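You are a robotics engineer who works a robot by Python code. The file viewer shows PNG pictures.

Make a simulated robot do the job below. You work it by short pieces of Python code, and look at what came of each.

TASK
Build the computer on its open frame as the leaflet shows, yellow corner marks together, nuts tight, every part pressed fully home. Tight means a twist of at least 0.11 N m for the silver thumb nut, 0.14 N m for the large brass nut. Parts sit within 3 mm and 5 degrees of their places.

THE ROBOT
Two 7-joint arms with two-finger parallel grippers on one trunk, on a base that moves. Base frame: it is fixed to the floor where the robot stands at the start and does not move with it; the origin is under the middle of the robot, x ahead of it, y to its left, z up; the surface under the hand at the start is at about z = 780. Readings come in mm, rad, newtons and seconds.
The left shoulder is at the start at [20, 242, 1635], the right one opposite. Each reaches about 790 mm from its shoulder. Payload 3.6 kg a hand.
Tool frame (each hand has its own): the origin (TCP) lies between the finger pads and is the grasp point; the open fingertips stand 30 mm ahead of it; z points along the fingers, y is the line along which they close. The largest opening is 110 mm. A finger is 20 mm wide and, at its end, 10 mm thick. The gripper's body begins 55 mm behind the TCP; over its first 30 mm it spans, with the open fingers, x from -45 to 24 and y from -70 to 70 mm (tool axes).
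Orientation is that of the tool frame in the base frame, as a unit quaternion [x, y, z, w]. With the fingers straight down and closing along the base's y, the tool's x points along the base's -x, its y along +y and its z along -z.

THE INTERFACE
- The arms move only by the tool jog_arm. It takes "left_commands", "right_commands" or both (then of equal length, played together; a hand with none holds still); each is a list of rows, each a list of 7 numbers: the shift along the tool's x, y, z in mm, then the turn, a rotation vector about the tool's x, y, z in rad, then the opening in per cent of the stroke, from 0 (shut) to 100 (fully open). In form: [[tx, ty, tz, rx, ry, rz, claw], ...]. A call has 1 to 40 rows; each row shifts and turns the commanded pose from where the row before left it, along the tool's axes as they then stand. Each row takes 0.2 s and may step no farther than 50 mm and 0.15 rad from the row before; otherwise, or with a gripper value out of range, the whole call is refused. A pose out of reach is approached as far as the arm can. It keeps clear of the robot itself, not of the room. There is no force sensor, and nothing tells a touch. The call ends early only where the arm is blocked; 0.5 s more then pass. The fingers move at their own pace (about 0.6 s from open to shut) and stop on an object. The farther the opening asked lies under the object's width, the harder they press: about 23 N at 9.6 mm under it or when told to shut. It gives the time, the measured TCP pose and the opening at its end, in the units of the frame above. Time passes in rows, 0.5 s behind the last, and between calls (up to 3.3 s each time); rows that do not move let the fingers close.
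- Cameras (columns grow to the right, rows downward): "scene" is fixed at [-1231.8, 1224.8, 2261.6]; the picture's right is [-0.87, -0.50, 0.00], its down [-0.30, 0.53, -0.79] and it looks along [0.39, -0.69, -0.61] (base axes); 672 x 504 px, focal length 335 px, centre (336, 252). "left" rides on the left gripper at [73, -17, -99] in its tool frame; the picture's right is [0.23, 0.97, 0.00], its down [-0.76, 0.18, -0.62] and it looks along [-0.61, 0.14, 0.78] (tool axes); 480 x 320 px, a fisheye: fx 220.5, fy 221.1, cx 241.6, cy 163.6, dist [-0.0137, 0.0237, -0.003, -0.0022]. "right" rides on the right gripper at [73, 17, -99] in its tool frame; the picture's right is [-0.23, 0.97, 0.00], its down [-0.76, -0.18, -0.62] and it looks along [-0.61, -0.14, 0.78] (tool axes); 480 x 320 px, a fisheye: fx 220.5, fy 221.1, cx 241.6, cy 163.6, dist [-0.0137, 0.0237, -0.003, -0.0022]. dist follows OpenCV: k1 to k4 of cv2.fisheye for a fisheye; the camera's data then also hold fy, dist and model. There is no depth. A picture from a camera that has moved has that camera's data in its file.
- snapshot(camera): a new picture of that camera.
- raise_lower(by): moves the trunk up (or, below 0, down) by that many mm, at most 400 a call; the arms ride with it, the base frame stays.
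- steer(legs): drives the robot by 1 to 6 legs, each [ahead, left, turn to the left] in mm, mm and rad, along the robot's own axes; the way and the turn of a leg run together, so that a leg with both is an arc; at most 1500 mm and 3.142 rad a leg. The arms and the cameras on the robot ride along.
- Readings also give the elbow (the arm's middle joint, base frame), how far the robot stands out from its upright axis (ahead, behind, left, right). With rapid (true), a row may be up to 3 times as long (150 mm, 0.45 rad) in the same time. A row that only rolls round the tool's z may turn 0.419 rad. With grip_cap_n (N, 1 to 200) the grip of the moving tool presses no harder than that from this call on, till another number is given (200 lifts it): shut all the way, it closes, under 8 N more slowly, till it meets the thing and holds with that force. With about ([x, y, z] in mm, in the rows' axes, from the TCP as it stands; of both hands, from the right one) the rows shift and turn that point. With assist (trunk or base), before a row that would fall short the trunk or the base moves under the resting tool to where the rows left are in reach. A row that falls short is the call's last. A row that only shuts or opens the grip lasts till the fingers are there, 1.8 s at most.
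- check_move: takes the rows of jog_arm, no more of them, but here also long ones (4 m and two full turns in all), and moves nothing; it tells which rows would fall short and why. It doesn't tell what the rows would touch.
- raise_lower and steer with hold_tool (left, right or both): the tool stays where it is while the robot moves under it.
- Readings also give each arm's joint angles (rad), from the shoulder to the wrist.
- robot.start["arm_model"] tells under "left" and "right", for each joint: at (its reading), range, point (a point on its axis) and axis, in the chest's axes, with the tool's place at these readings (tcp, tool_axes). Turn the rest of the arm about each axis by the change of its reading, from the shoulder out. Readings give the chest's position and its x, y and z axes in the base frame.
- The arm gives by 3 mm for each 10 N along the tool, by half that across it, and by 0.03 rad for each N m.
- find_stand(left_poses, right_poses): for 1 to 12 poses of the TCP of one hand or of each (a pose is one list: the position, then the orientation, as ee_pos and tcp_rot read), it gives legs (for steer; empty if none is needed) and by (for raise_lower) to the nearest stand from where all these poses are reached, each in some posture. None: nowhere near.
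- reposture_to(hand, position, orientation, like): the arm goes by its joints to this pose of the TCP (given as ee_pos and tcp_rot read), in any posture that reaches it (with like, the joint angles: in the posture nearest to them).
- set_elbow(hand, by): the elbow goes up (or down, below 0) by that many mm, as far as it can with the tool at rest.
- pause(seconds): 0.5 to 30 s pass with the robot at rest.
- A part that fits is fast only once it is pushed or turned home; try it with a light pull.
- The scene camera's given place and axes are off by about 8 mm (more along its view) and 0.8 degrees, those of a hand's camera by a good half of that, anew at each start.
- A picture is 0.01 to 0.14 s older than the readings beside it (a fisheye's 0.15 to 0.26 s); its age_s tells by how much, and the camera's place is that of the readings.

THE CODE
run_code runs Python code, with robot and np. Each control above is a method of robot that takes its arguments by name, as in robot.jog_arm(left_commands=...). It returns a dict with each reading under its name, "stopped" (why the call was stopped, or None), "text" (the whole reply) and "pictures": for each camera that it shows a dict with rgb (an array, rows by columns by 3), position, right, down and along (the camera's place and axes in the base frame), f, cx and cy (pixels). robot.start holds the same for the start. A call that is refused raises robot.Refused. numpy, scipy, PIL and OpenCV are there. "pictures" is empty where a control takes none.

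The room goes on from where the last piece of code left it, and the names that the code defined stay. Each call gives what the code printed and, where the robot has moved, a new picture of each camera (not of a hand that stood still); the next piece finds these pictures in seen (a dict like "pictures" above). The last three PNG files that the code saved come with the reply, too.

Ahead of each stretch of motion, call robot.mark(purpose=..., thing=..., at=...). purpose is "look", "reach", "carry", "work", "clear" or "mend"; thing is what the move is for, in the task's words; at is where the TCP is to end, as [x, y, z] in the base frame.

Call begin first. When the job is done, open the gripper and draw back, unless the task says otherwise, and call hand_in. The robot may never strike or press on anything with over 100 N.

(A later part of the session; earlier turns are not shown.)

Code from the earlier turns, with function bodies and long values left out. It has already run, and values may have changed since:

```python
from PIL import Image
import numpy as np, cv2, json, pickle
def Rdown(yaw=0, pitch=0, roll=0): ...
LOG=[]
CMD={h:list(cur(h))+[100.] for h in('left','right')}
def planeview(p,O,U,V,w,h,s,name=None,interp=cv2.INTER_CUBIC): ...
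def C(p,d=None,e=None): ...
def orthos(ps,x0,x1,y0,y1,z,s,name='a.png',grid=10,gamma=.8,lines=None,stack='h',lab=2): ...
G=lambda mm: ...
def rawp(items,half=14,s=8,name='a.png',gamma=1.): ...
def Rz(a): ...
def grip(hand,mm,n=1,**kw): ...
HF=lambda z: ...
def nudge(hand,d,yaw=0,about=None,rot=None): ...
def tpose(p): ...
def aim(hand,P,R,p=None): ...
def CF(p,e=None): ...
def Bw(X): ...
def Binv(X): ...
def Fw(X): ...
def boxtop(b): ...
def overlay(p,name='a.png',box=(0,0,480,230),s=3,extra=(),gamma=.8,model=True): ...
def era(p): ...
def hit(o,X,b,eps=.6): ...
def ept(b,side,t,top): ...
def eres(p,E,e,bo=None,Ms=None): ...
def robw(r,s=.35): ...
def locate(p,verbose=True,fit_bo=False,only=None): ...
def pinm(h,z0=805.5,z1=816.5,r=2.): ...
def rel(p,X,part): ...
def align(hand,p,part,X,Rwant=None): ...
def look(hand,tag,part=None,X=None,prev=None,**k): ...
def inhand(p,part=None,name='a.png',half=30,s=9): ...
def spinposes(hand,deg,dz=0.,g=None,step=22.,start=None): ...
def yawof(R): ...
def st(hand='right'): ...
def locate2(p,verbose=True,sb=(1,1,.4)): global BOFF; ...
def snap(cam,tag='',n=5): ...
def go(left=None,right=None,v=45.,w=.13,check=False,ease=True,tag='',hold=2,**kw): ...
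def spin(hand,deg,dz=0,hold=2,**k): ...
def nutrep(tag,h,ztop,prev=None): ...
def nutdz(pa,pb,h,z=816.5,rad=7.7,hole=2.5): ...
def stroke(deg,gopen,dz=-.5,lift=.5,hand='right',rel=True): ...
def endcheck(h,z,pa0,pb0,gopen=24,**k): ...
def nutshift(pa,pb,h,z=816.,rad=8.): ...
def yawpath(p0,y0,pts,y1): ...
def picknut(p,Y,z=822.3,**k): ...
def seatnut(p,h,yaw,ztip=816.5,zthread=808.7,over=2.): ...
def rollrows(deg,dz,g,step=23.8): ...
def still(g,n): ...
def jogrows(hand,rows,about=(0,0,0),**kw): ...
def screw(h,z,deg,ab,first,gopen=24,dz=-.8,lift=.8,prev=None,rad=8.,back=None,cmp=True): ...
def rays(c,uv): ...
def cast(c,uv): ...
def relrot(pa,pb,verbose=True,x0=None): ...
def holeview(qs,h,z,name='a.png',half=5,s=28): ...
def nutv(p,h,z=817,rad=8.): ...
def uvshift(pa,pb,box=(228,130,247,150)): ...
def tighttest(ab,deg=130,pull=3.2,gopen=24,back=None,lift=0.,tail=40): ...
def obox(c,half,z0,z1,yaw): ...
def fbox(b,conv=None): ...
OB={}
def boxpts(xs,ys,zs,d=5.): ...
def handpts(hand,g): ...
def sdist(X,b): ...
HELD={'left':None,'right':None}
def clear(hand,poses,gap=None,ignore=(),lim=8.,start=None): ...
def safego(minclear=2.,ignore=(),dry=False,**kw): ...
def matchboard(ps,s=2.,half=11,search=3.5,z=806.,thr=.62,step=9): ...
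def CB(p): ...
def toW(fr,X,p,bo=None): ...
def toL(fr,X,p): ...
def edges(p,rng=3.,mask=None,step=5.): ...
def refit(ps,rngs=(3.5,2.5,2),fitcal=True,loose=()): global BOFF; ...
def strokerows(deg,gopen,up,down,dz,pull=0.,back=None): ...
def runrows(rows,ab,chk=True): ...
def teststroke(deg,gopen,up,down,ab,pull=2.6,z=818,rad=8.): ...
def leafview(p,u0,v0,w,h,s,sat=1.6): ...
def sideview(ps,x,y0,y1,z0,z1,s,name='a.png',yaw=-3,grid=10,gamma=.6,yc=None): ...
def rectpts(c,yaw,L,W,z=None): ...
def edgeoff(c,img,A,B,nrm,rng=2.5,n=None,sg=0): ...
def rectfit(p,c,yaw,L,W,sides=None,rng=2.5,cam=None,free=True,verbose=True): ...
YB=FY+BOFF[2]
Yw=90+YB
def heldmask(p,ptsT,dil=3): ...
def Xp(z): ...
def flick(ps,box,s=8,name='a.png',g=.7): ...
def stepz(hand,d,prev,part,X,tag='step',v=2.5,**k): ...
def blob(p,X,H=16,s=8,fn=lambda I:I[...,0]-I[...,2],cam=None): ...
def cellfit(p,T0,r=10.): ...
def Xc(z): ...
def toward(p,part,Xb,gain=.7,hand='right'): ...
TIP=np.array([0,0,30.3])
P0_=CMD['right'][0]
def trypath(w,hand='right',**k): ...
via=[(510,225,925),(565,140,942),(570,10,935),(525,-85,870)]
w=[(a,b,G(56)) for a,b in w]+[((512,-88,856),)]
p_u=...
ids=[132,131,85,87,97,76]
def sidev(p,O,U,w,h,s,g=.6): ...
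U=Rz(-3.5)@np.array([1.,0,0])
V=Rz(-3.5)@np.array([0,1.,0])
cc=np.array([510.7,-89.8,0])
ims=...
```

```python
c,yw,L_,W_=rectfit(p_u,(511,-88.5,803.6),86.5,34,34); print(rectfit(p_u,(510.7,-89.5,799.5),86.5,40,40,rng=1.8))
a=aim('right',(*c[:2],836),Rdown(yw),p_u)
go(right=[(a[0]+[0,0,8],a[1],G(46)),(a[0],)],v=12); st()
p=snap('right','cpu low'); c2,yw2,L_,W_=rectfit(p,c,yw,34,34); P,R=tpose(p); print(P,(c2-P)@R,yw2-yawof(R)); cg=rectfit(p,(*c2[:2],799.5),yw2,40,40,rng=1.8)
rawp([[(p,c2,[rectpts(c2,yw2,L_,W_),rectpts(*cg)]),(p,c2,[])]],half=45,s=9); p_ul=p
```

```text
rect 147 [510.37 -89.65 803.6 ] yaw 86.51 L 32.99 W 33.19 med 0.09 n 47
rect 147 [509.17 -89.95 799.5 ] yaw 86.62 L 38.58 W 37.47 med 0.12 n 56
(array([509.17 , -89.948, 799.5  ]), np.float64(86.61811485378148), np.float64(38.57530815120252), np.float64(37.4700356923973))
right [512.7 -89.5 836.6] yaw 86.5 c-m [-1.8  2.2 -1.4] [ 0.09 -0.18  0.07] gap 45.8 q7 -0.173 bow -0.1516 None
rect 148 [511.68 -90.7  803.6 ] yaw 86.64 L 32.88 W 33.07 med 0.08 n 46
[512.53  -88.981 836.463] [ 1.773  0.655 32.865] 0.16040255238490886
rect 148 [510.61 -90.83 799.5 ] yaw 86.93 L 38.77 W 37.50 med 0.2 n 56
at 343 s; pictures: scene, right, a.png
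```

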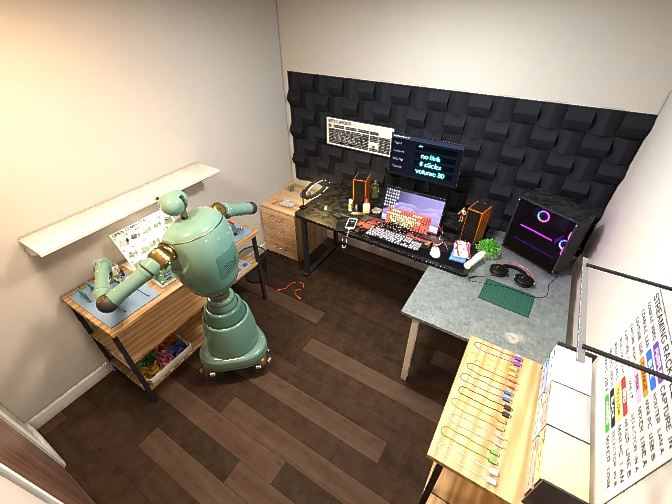

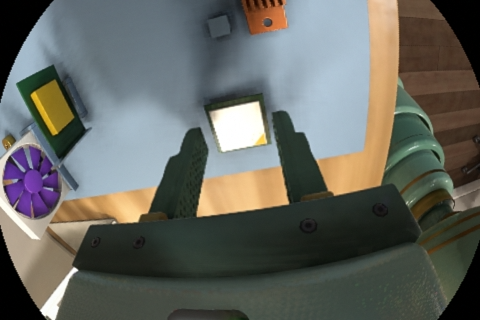

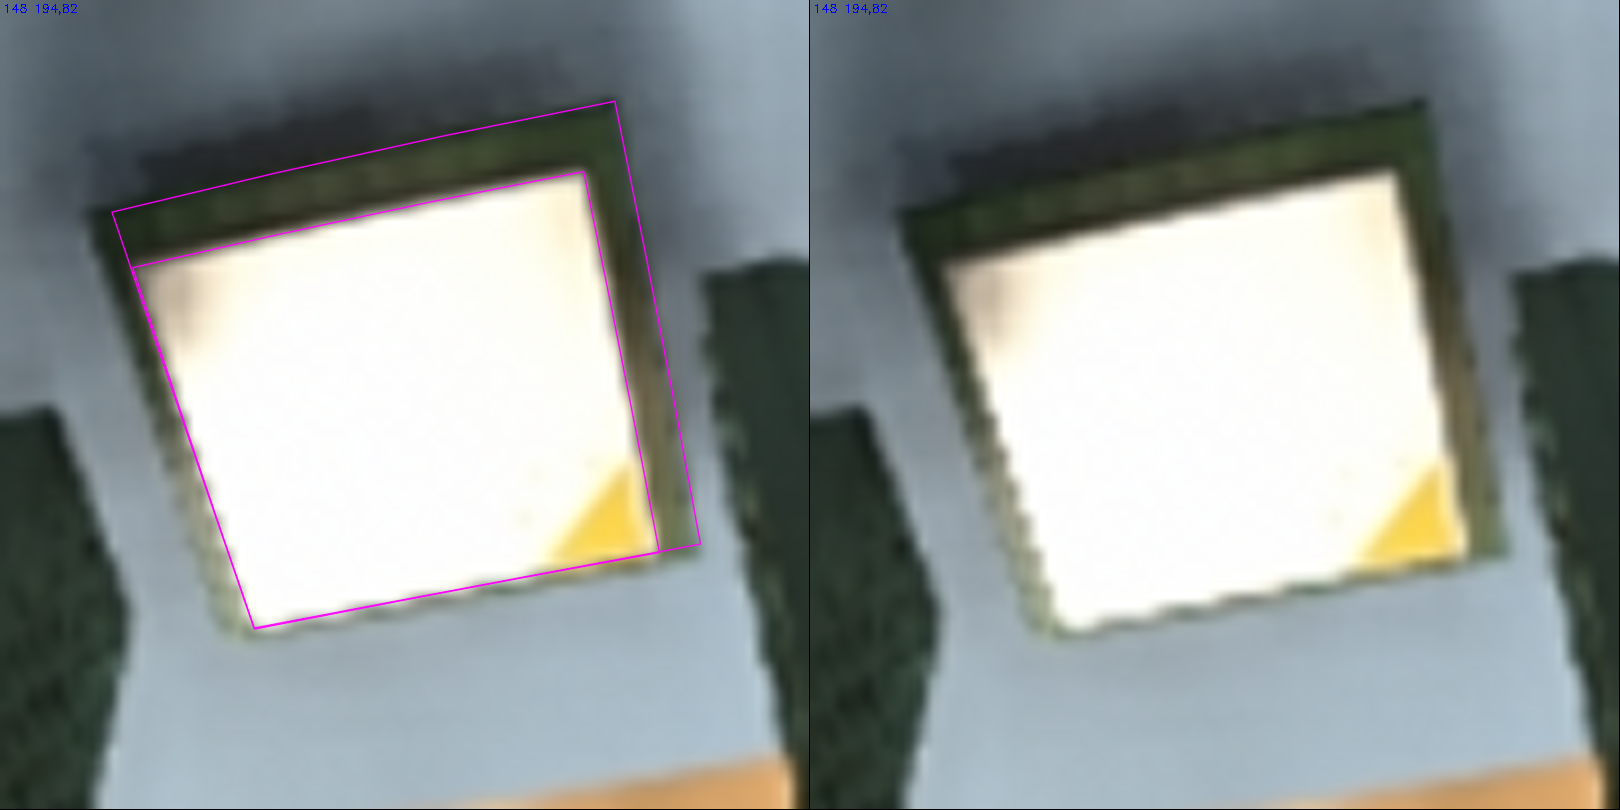

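```python
go(right=[nudge('right',R[:,0]*1.5+R[:,1]*.6+[0,0,-5.0],yaw=.15)],v=4,ease=False); st()
p=snap('right','cpu low2'); c3,yw3,L_,W_=rectfit(p,c2,yw2,33,33); P,R=tpose(p); print(P,(c3-P)@R,yw3-yawof(R))
if 830.3<P[2]<832.3:
    grip('right',0,n=4,grip_cap_n=15); st()
    p=snap('right','cpu grip'); P,R=tpose(p)
    LIDS={'+x':[(-13,13)],'-x':[(-13,13)],'-y':[(-14,14)],'+y':[(-14,14)]}
    c4,yw4,L_,W_=rectfit(p,c3,yw3,33,33,sides={k:LIDS[k] for k in('+x','-x','-y')} if False else {'+x':[(-11,11)],'-x':[(-11,11)],'+y':[(-15,-11)],'-y':[(-15,-11)]}); print(P,(c4-P)@R,yw4-yawof(R))
    rawp([[(p,c4,[rectpts(c4,yw4,L_,W_)]),(p,c4,[])]],half=45,s=9); p_ug=p
```

```text
right [512.4 -90.2 830.5] yaw 86.5 c-m [-2.2  1.5 -0.3] [ 0.09 -0.34  0.22] gap 45.8 q7 -0.19 bow -0.1516 None
rect 149 [511.84 -88.74 803.6 ] yaw 86.82 L 33.04 W 33.25 med 0.08 n 44
[512.017 -89.163 831.65 ] [-0.375  0.085 28.051] 0.3538119696591764
right [512.7 -89.9 830.8] yaw 86.5 c-m [-2.5  1.2 -0.6] [ 0.01 -0.1   0.22] gap 0.6 q7 -0.194 bow -0.1516 None
rect 150 [511.2  -90.34 803.6 ] yaw 86.61 L 33.07 W 32.97 med 0.36 n 22
[511.73  -89.832 831.548] [ 0.594  0.453 27.947] 0.11815037945351037
at 346 s; pictures: scene, right, a.png
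```

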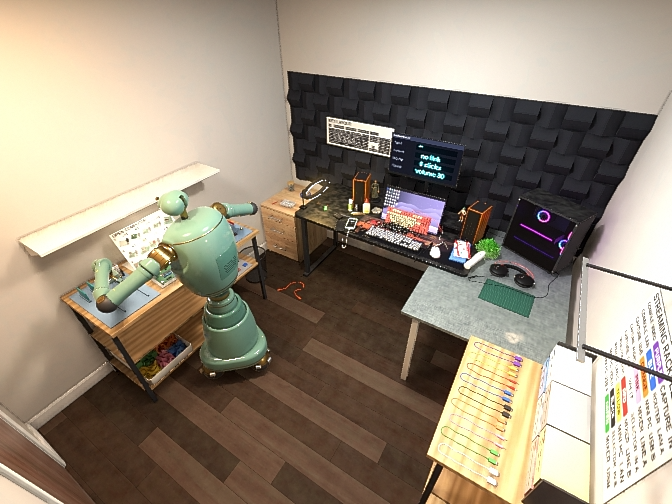

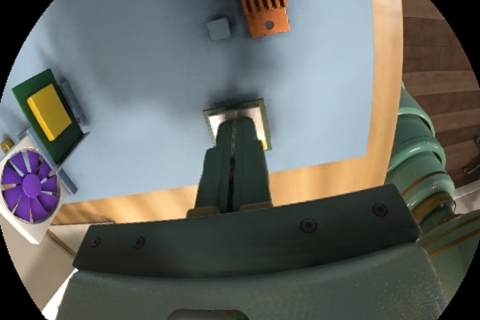

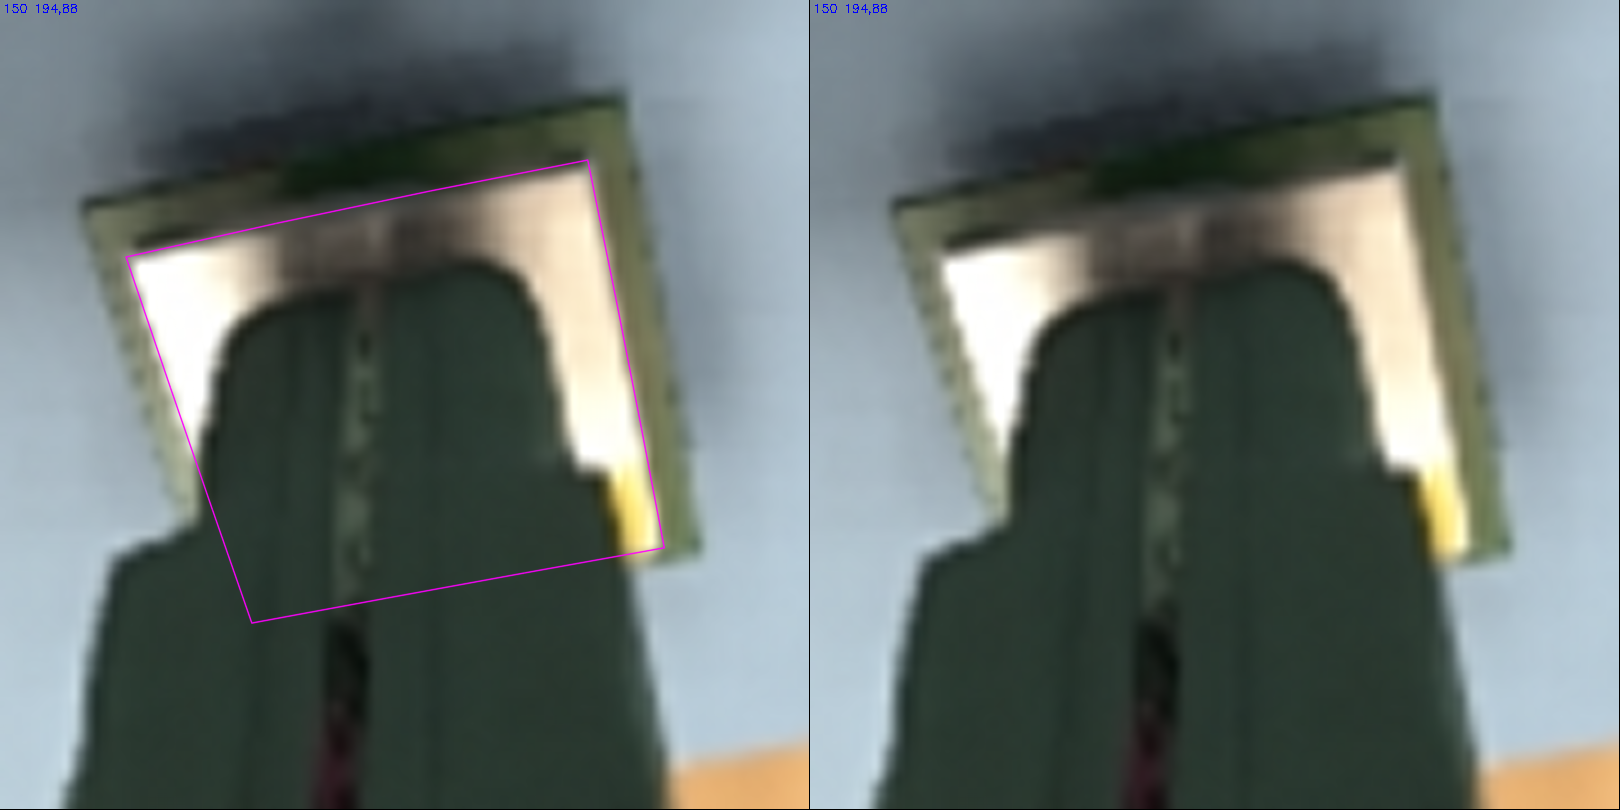

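```python
print(rectfit(LOG[149],(*c3[:2],800.3),yw3,34,34))
robot.mark(purpose='mend',thing='CPU',at=[512.,-88.,828.])
P,R,g=CMD['right']; grip('right',44,n=1)
go(right=[nudge('right',-R[:,0]*1.8+[0,0,-3.3],yaw=.2)],v=4,ease=False); st()
p=snap('right','cpu low3'); c3,yw3,L_,W_=rectfit(p,(511.9,-87.5,800.3),yw3,34,34); P,R=tpose(p); print(P,(c3-P)@R,yw3-yawof(R))
rawp([[(p,c3,[rectpts(c3,yw3,L_,W_),rectpts((*c3[:2],797.3),yw3,40,40)]),(p,c3,[])]],half=45,s=9)
```

```text
rect 149 [512.43 -86.85 800.3 ] yaw 86.79 L 33.90 W 34.11 med 0.07 n 45
(array([512.432, -86.847, 800.3  ]), np.float64(86.78979118788632), np.float64(33.895443942265075), np.float64(34.11149432288873))
right [512.3 -89.1 827.5] yaw 86.9 c-m [-2.   2.2 -0.6] [ 0.01 -0.09  0.02] gap 44.1 q7 -0.199 bow -0.1517 None
rect 151 [511.8  -88.52 800.3 ] yaw 86.09 L 33.77 W 33.98 med 0.08 n 45
[511.57  -88.771 828.076] [-0.217 -0.278 27.776] -0.84679905652564
at 347 s; pictures: scene, right, a.png
```

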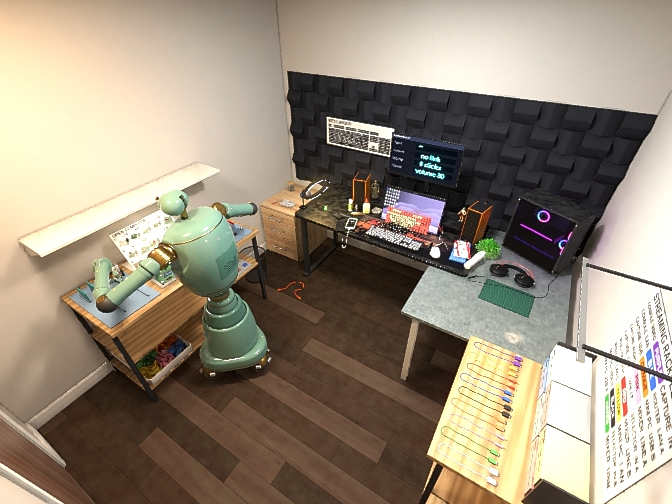

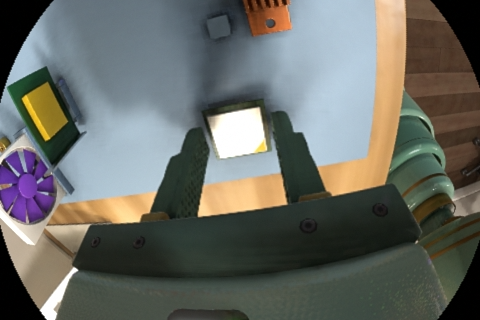

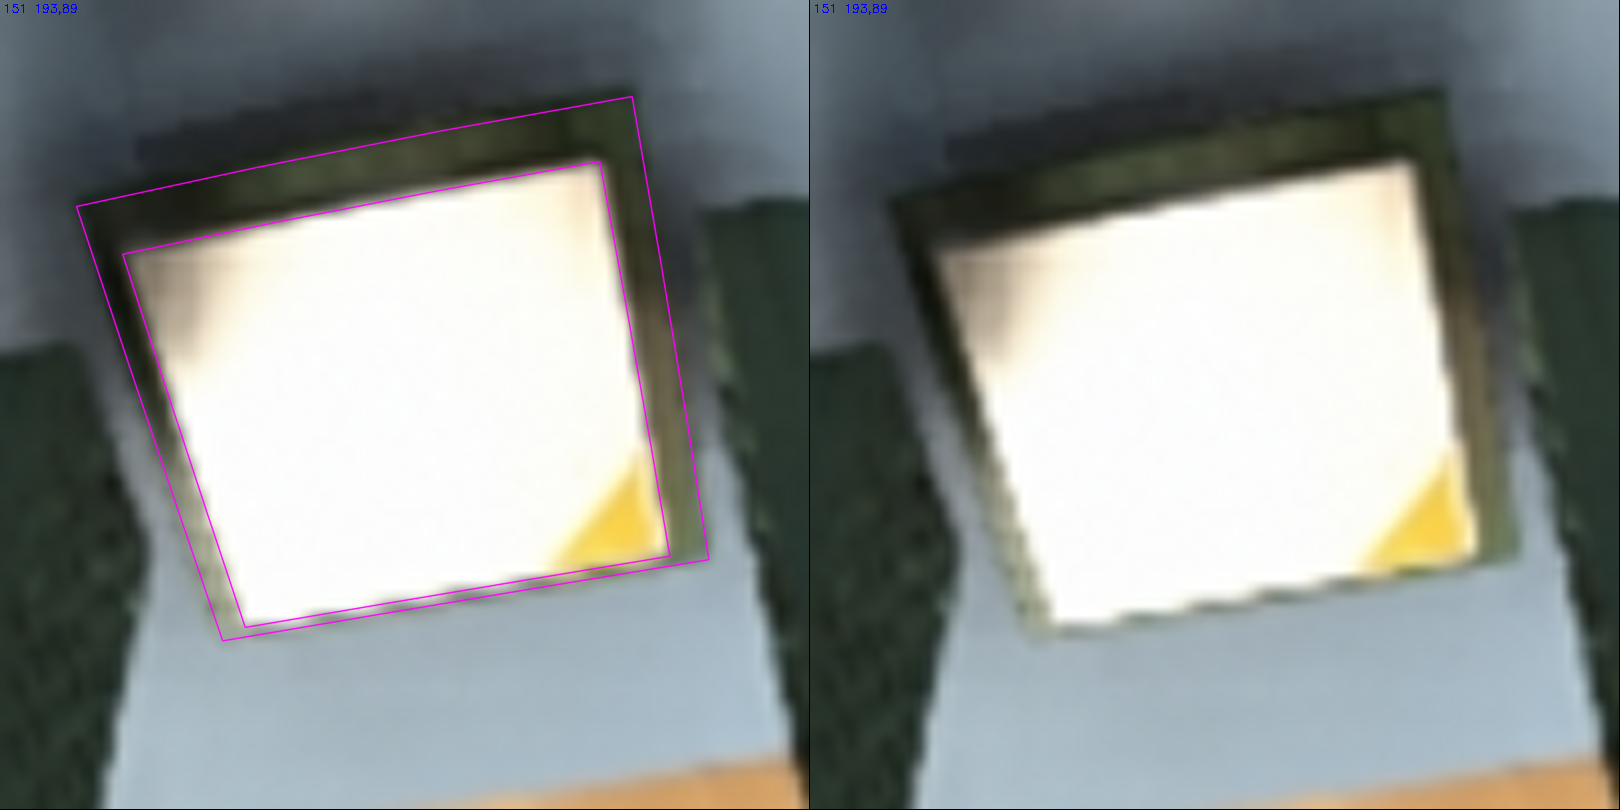

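```python
robot.mark(purpose='reach',thing='CPU',at=[512.,-88.,828.])
grip('right',0,n=3); st()
p=snap('right','cpu grip'); P,R=tpose(p)
LS={'+x':[(-12,12)],'-x':[(-14,14)],'+y':[(-15.5,-11.5)],'-y':[(-15.5,-11.5),(0,14)]}
c4,yw4,L_,W_=rectfit(p,c3,yw3,34,34,sides=LS); print(P,(c4-P)@R,yw4-yawof(R)); UT=(c4-P)@R; p_ug=p
if p['gap']>28:
    robot.mark(purpose='carry',thing='CPU',at=[622.,303.7,843.])
    go(right=[nudge('right',[0,0,35])],v=25); st()
    p=snap('right','cpu lift'); P,R=tpose(p); c5,yw5,L_,W_=rectfit(p,P+R@UT,yawof(R),34,34,sides=LS); print((c5-P)@R,yw5-yawof(R)); p_uf=p
flick([p_ug,p],(190,88,290,180),8)
```

```text
right [512.3 -89.3 827.8] yaw 86.9 c-m [-2.   2.4 -0.9] [ 0.09 -0.18  0.02] gap 33.4 q7 -0.199 bow -0.1516 None
rect 152 [511.72 -88.75 800.3 ] yaw 86.49 L 33.80 W 34.01 med 0.08 n 31
[511.576 -89.004 828.343] [-0.237 -0.217 28.042] -0.4455763722613142
right [513.  -88.7 862.9] yaw 86.9 c-m [-2.7  1.8 -1. ] [ 0.01 -0.26  0.02] gap 33.4 q7 -0.134 bow -0.1517 None
rect 153 [512.23 -87.95 835.19] yaw 87.00 L 33.71 W 34.52 med 0.1 n 31
[-0.24  -0.35  28.042] 0.051585733214608354
at 350 s; pictures: scene, right, a.png
```

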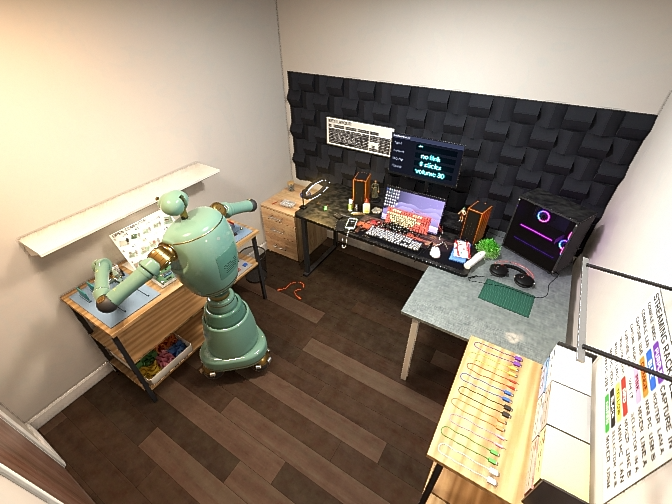

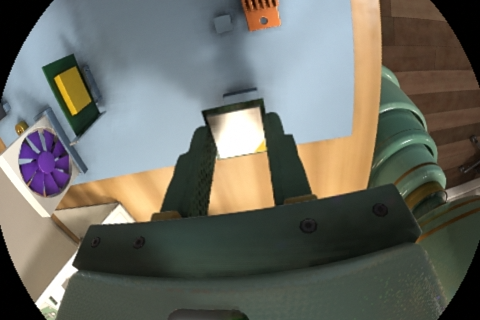

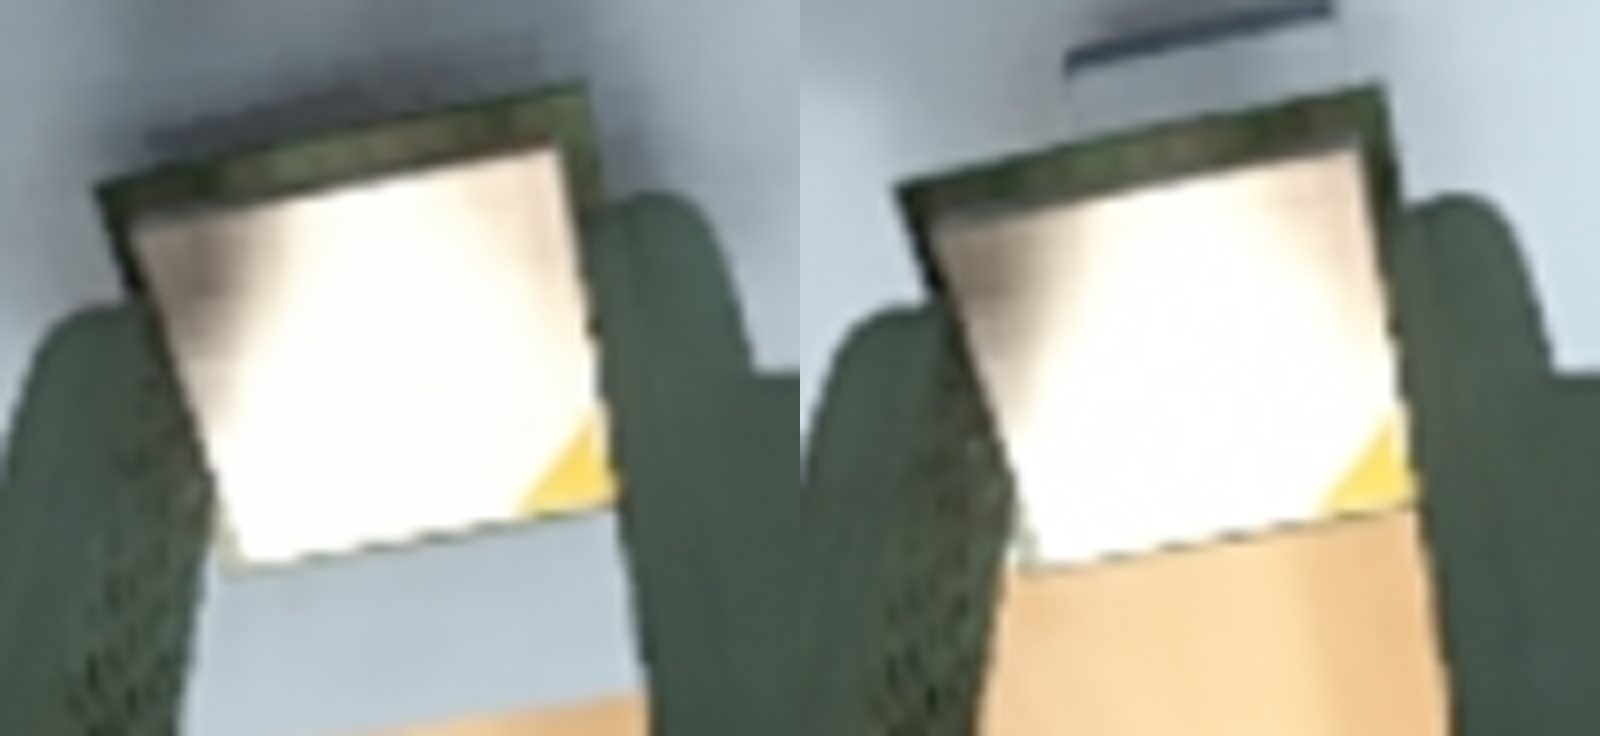

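```python
UB=np.array([-.24,-.15,32.6]); HELD['right']=boxpts((-20.3,19.8),(-20.2,19.9),(28,32.6),4); OB.pop('cpu0',None)
Rt=Rdown(Yw); T=Bw(np.array([46.7,14,0]))-Rt@UB; T[2]=0; print(T)
off=np.array([-1.8,1.5,0])
w=[((560,-20,930),),((595,120,945),Rt),((*(T+off+[-3,-14,0])[:2],915),),((*(T+off)[:2],885),),((*(T+off)[:2],858),)]
if safego(right=w):
    st(); p=snap('right','cpu over'); p['mask']=heldmask(p,HELD['right']); locate(p); P,R=tpose(p); print(Binv(P+R@UB),yawof(R))
    SOCK=[Bw(rectpts((46.7,14,812.9),0,46.3,46.3)),Bw(rectpts((46.7,14,812.9),0,41.3,41.3))]
    rawp([[(p,Bw(np.array([46.7,14,815])),SOCK),(p,Bw(np.array([46.7,14,815])),[])]],half=50,s=8); p_uo=p
```

```text
[622.027 303.701   0.   ]
right clearance <8: none of 14 rows
every row is in reach
right [622.2 304.9 860.2] yaw 83.7 c-m [-2.   0.3 -2.2] [-0.02 -0.32 -0.12] gap 33.3 q7 0.801 bow -0.1531 None
loc 154 n 215 med 0.23 e [0.04 0.11 1.28] [ 0.17 -0.1  -0.11] sd [0.15 0.11 0.13]
[ 46.567  15.219 829.435] 83.58919888563995
at 353 s; pictures: scene, right, a.png
```

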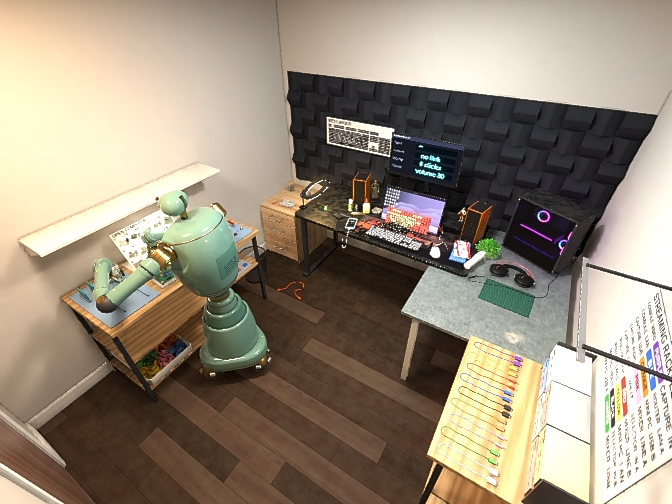

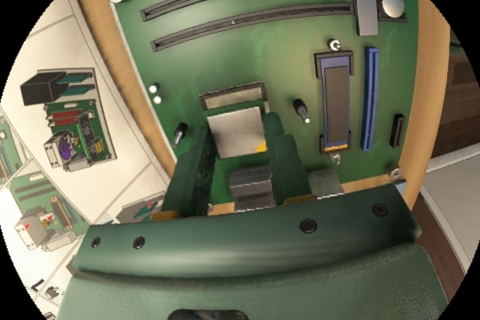

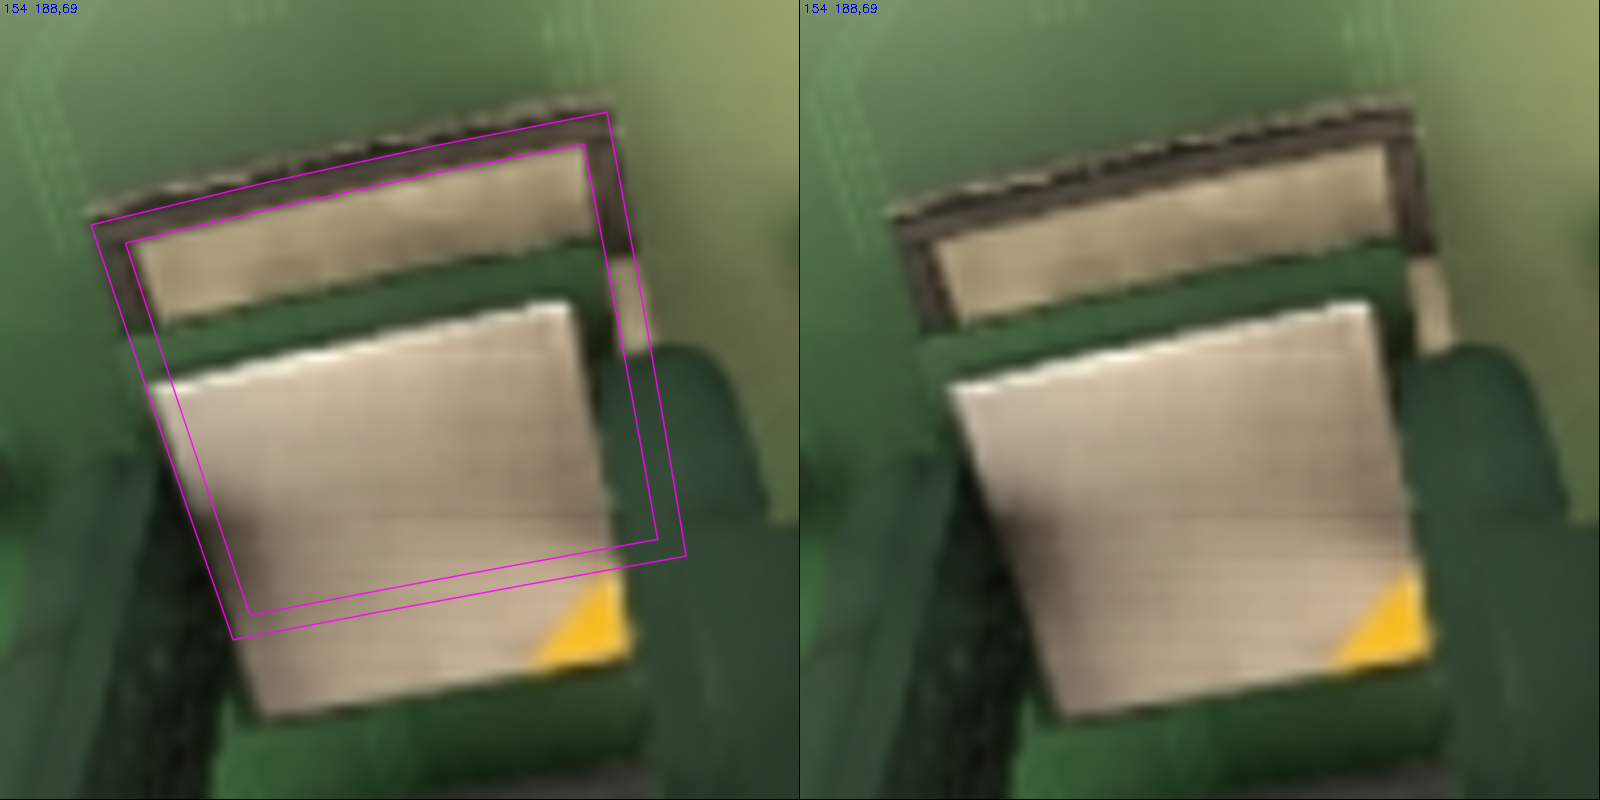

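```python
p=stepz('right',toward(p_uo,UB,(46.7,14,814.8)),p_uo,UB,None,v=6); print(yawof(tpose(p)[1]))
rawp([[(p,Bw(np.array([46.7,14,815])),SOCK),(p,Bw(np.array([46.7,14,815])),[])]],half=50,s=8); p_ul=p
```

```text
155 part [ 46.01  14.56 813.44] cmd-true [-1.3  0.2 -2.7] read z 845.0 bow -0.1531 gap 33.3
83.5262988988919
at 354 s; pictures: scene, right, a.png
```

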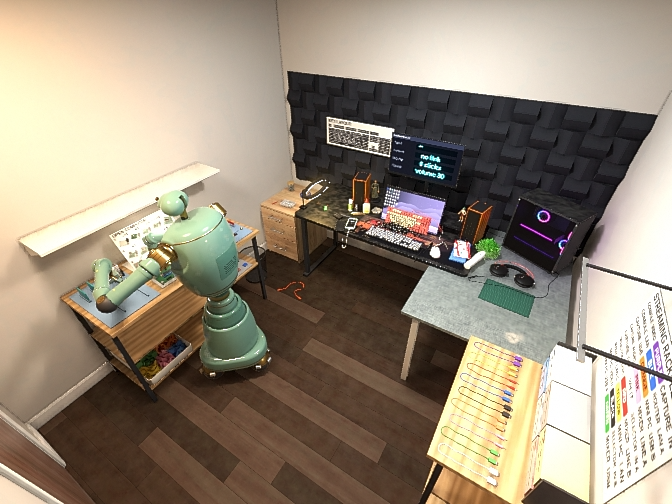

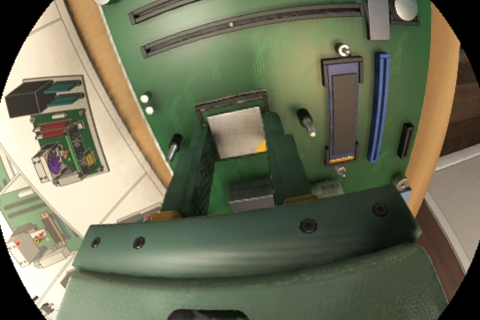

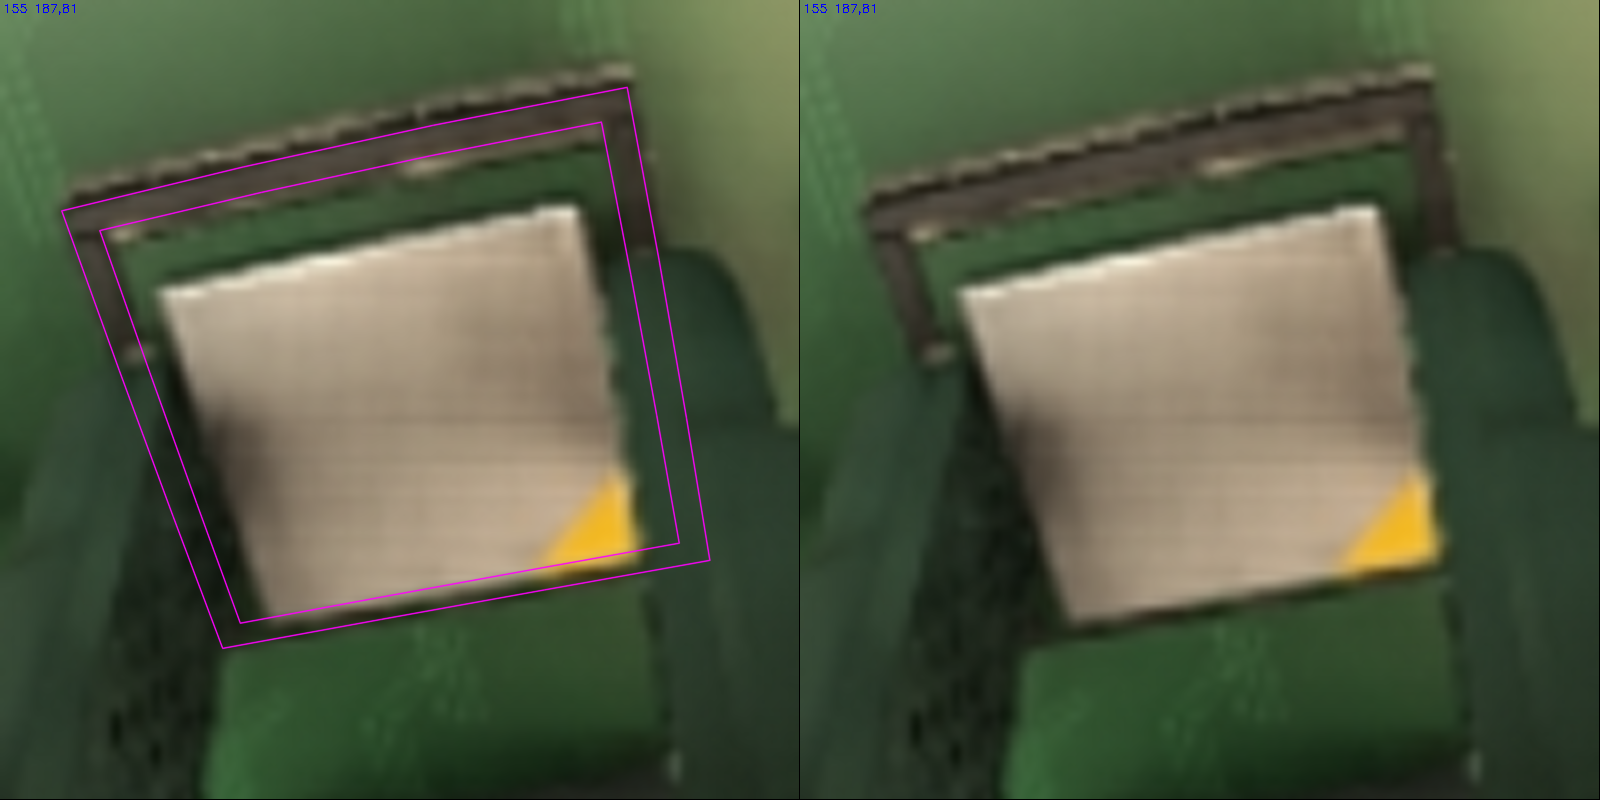

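```python
p=stepz('right',Rz(YB)@np.array([.4,-.45,-.3]),p_ul,UB,None,v=2)
p=stepz('right',[0,0,-2.5],p,UB,None,v=2)
flick([p_ul,p],(187,85,287,180),8); p_ui=p
```

```text
156 part [ 45.83  14.04 812.56] cmd-true [-0.8  0.2 -2.1] read z 844.4 bow -0.1531 gap 33.3
157 part [ 46.56  14.17 811.2 ] cmd-true [-1.4  0.2 -3.2] read z 842.9 bow -0.1528 gap 33.4
at 356 s; pictures: scene, a.png
```

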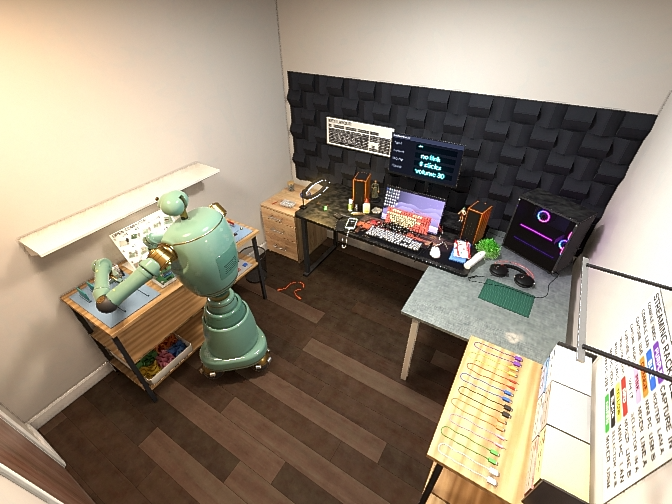

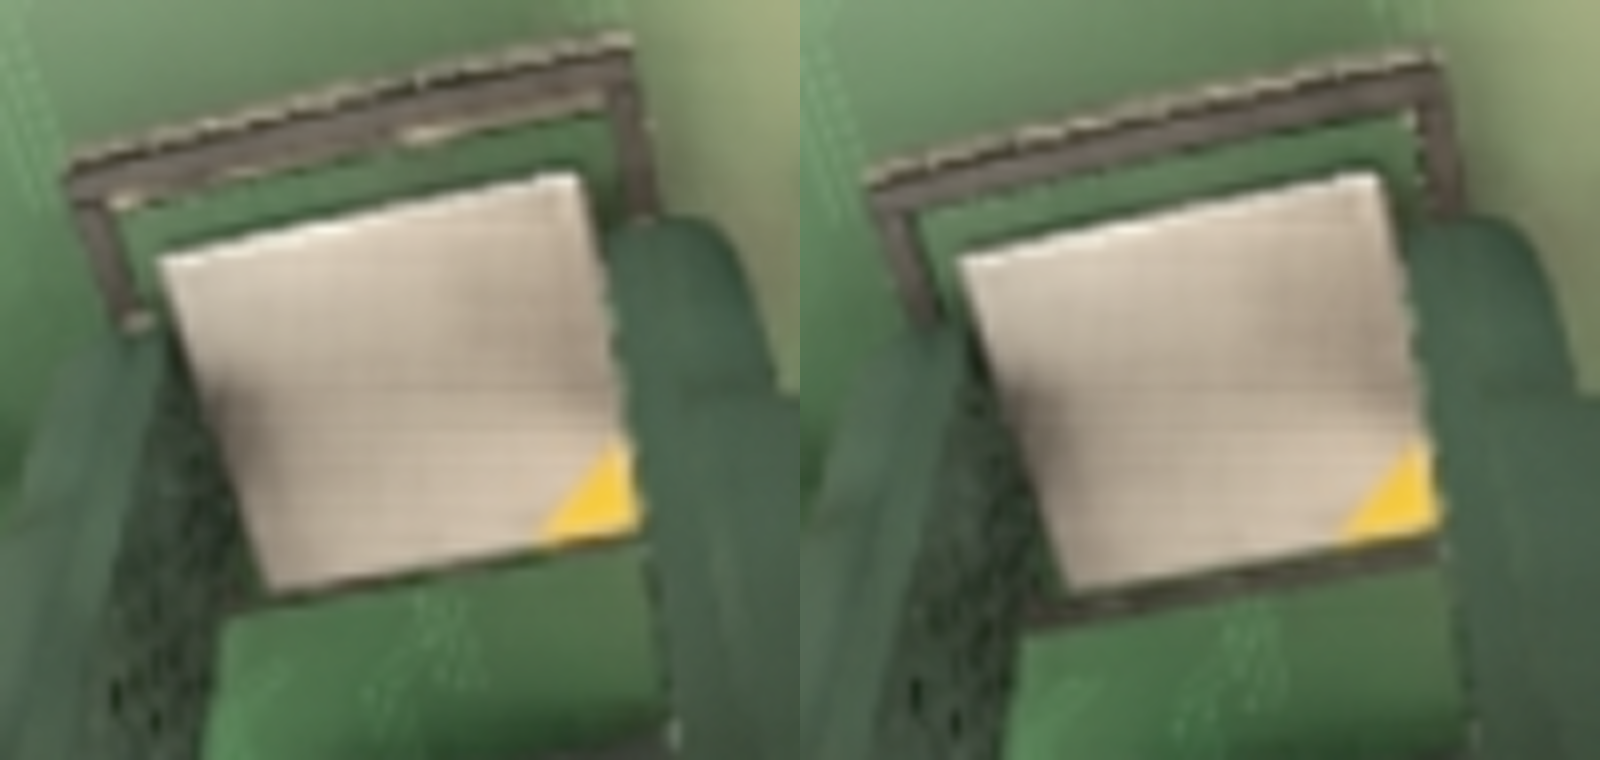

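```python
robot.mark(purpose='work',thing='CPU',at=[622.,303.7,842.5])
p=stepz('right',[0,0,-3],p_ui,UB,None,v=2)
flick([p_ui,p],(187,85,287,180),8); p_up=p
```

```text
158 part [ 46.42  14.26 810.34] cmd-true [-1.3  0.1 -5.4] read z 842.7 bow -0.1522 gap 33.4
at 356 s; pictures: scene, a.png
```

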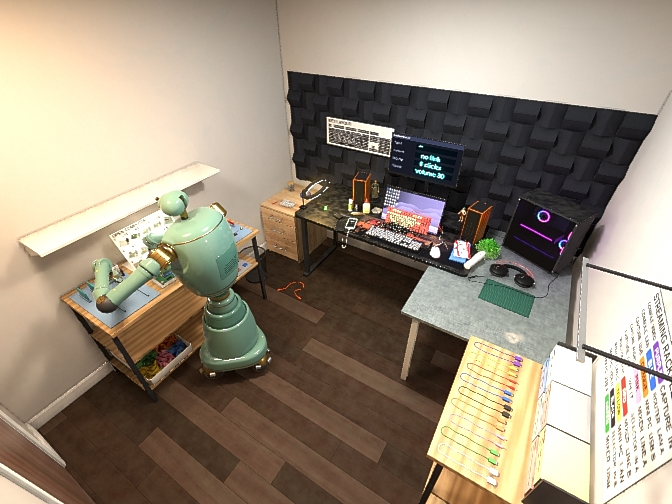

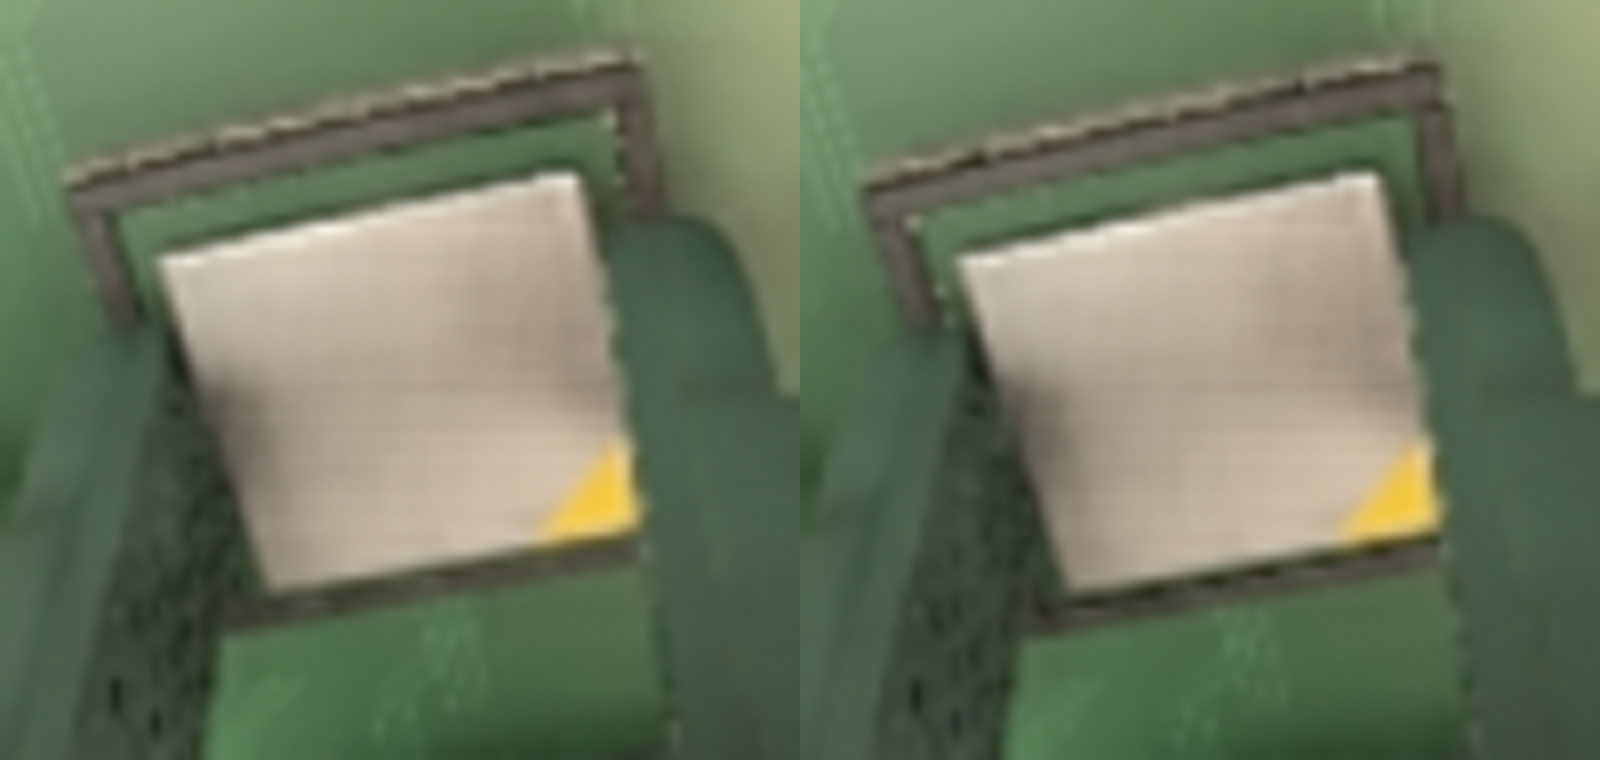

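```python
go(right=[nudge('right',[0,0,2.])],v=4,ease=False,hold=0); grip('right',39,n=1,grip_cap_n=200); HELD['right']=None
p=stepz('right',[0,0,8],p_up,TIP,None,v=5); p_ud=p
cb=CB(p); LS2={'+x':[(-14,14)],'-x':[(-14,14)],'+y':[(-14,14)],'-y':[(-14,14)]}
rectfit(p,(46.5,14.1,814.8),0,34,34,cam=cb,sides={'+x':[(-14,14)],'-x':[(-14,-8)],'+y':[(-10,14)],'-y':[(-14,14)]})
P,R,g=CMD['right']; go(right=[(P+[0,0,-1],R,0)],hold=2)
p=stepz('right',[0,0,-2.8],p,TIP,None,v=2.5)
p=stepz('right',[0,0,-2.5],p,TIP,None,v=2.5)
p=stepz('right',[0,0,-4.5],p,TIP,None,v=2.5); p_uq=p
flick([p_ud,p],(187,85,287,180),8)
```

```text
159 part [ 48.    12.75 816.78] cmd-true [-2.9  1.5  0.5] read z 849.7 bow -0.1533 gap 39.0
rect 159 [ 46.35  14.29 814.8 ] yaw 0.09 L 34.02 W 34.40 med 0.08 n 34
160 part [ 47.22  12.94 815.78] cmd-true [-2.1  1.2 -2.3] read z 845.4 bow -0.1533 gap 0.0
161 part [ 46.99  12.94 815.27] cmd-true [-1.9  1.2 -4.3] read z 845.3 bow -0.1527 gap 0.0
162 part [ 47.04  12.97 815.13] cmd-true [-1.9  1.2 -8.7] read z 845.2 bow -0.1522 gap 0.0
at 361 s; pictures: scene, right, a.png
```

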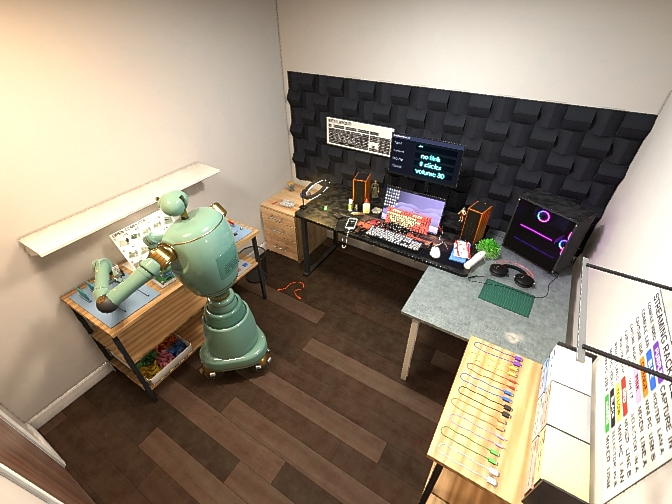

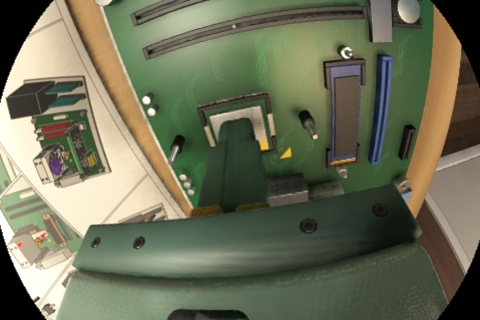

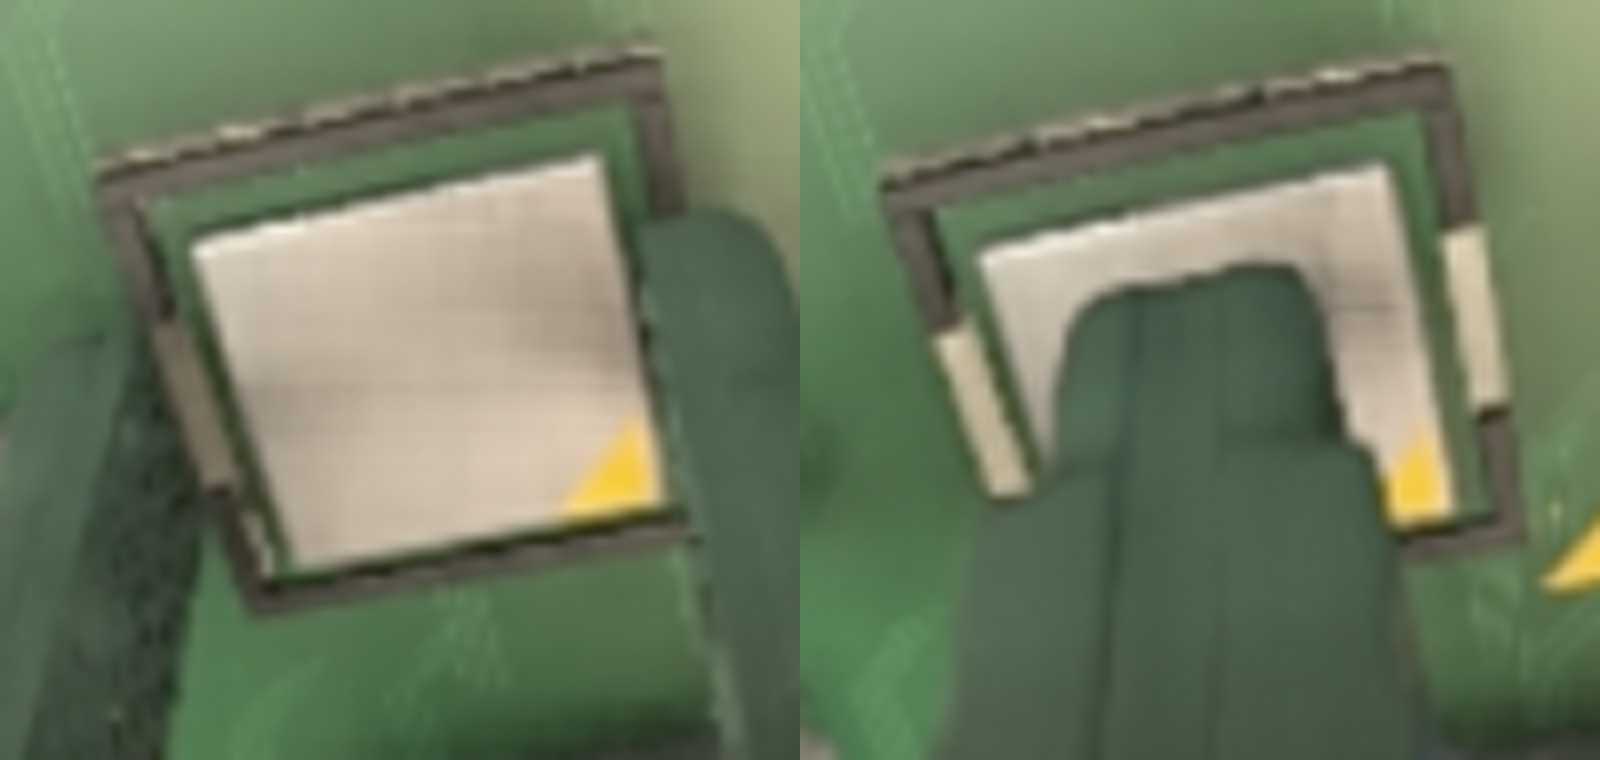

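```python
OB['cpu']=fbox([22.8,70.5,-9.7,37.5,806.9,815.3],Bw)
P,R,g=CMD['right']
robot.mark(purpose='clear',thing='CPU',at=[622.,303.,885.])
go(right=[(P+[0,0,14],),(P+[0,0,48],R,G(10))],v=20,ease=False,hold=0)
robot.mark(purpose='reach',thing='SSD heat sink',at=[477.,-191.,828.])
w=[((615,270,925),None,G(25)),((595,120,945),Rdown(85),G(38)),((560,-30,930),),((490,-175,890),Rdown(87)),((476,-189,862),)]
if safego(right=w,minclear=7.9):
    st(); p_h=snap('right','sink hover')
    orthos([p_h,LOG[28]],440,520,-275,-130,797,6,name='a.png',grid=10)
```

```text
right clearance <8: none of 16 rows
every row is in reach
right [ 477.5 -190.2  862. ] yaw 86.7 c-m [-1.5  1.2  0. ] [0.25 0.07 0.32] gap 38.4 q7 -0.646 bow -0.1527 None
at 366 s; pictures: scene, right, a.png
```

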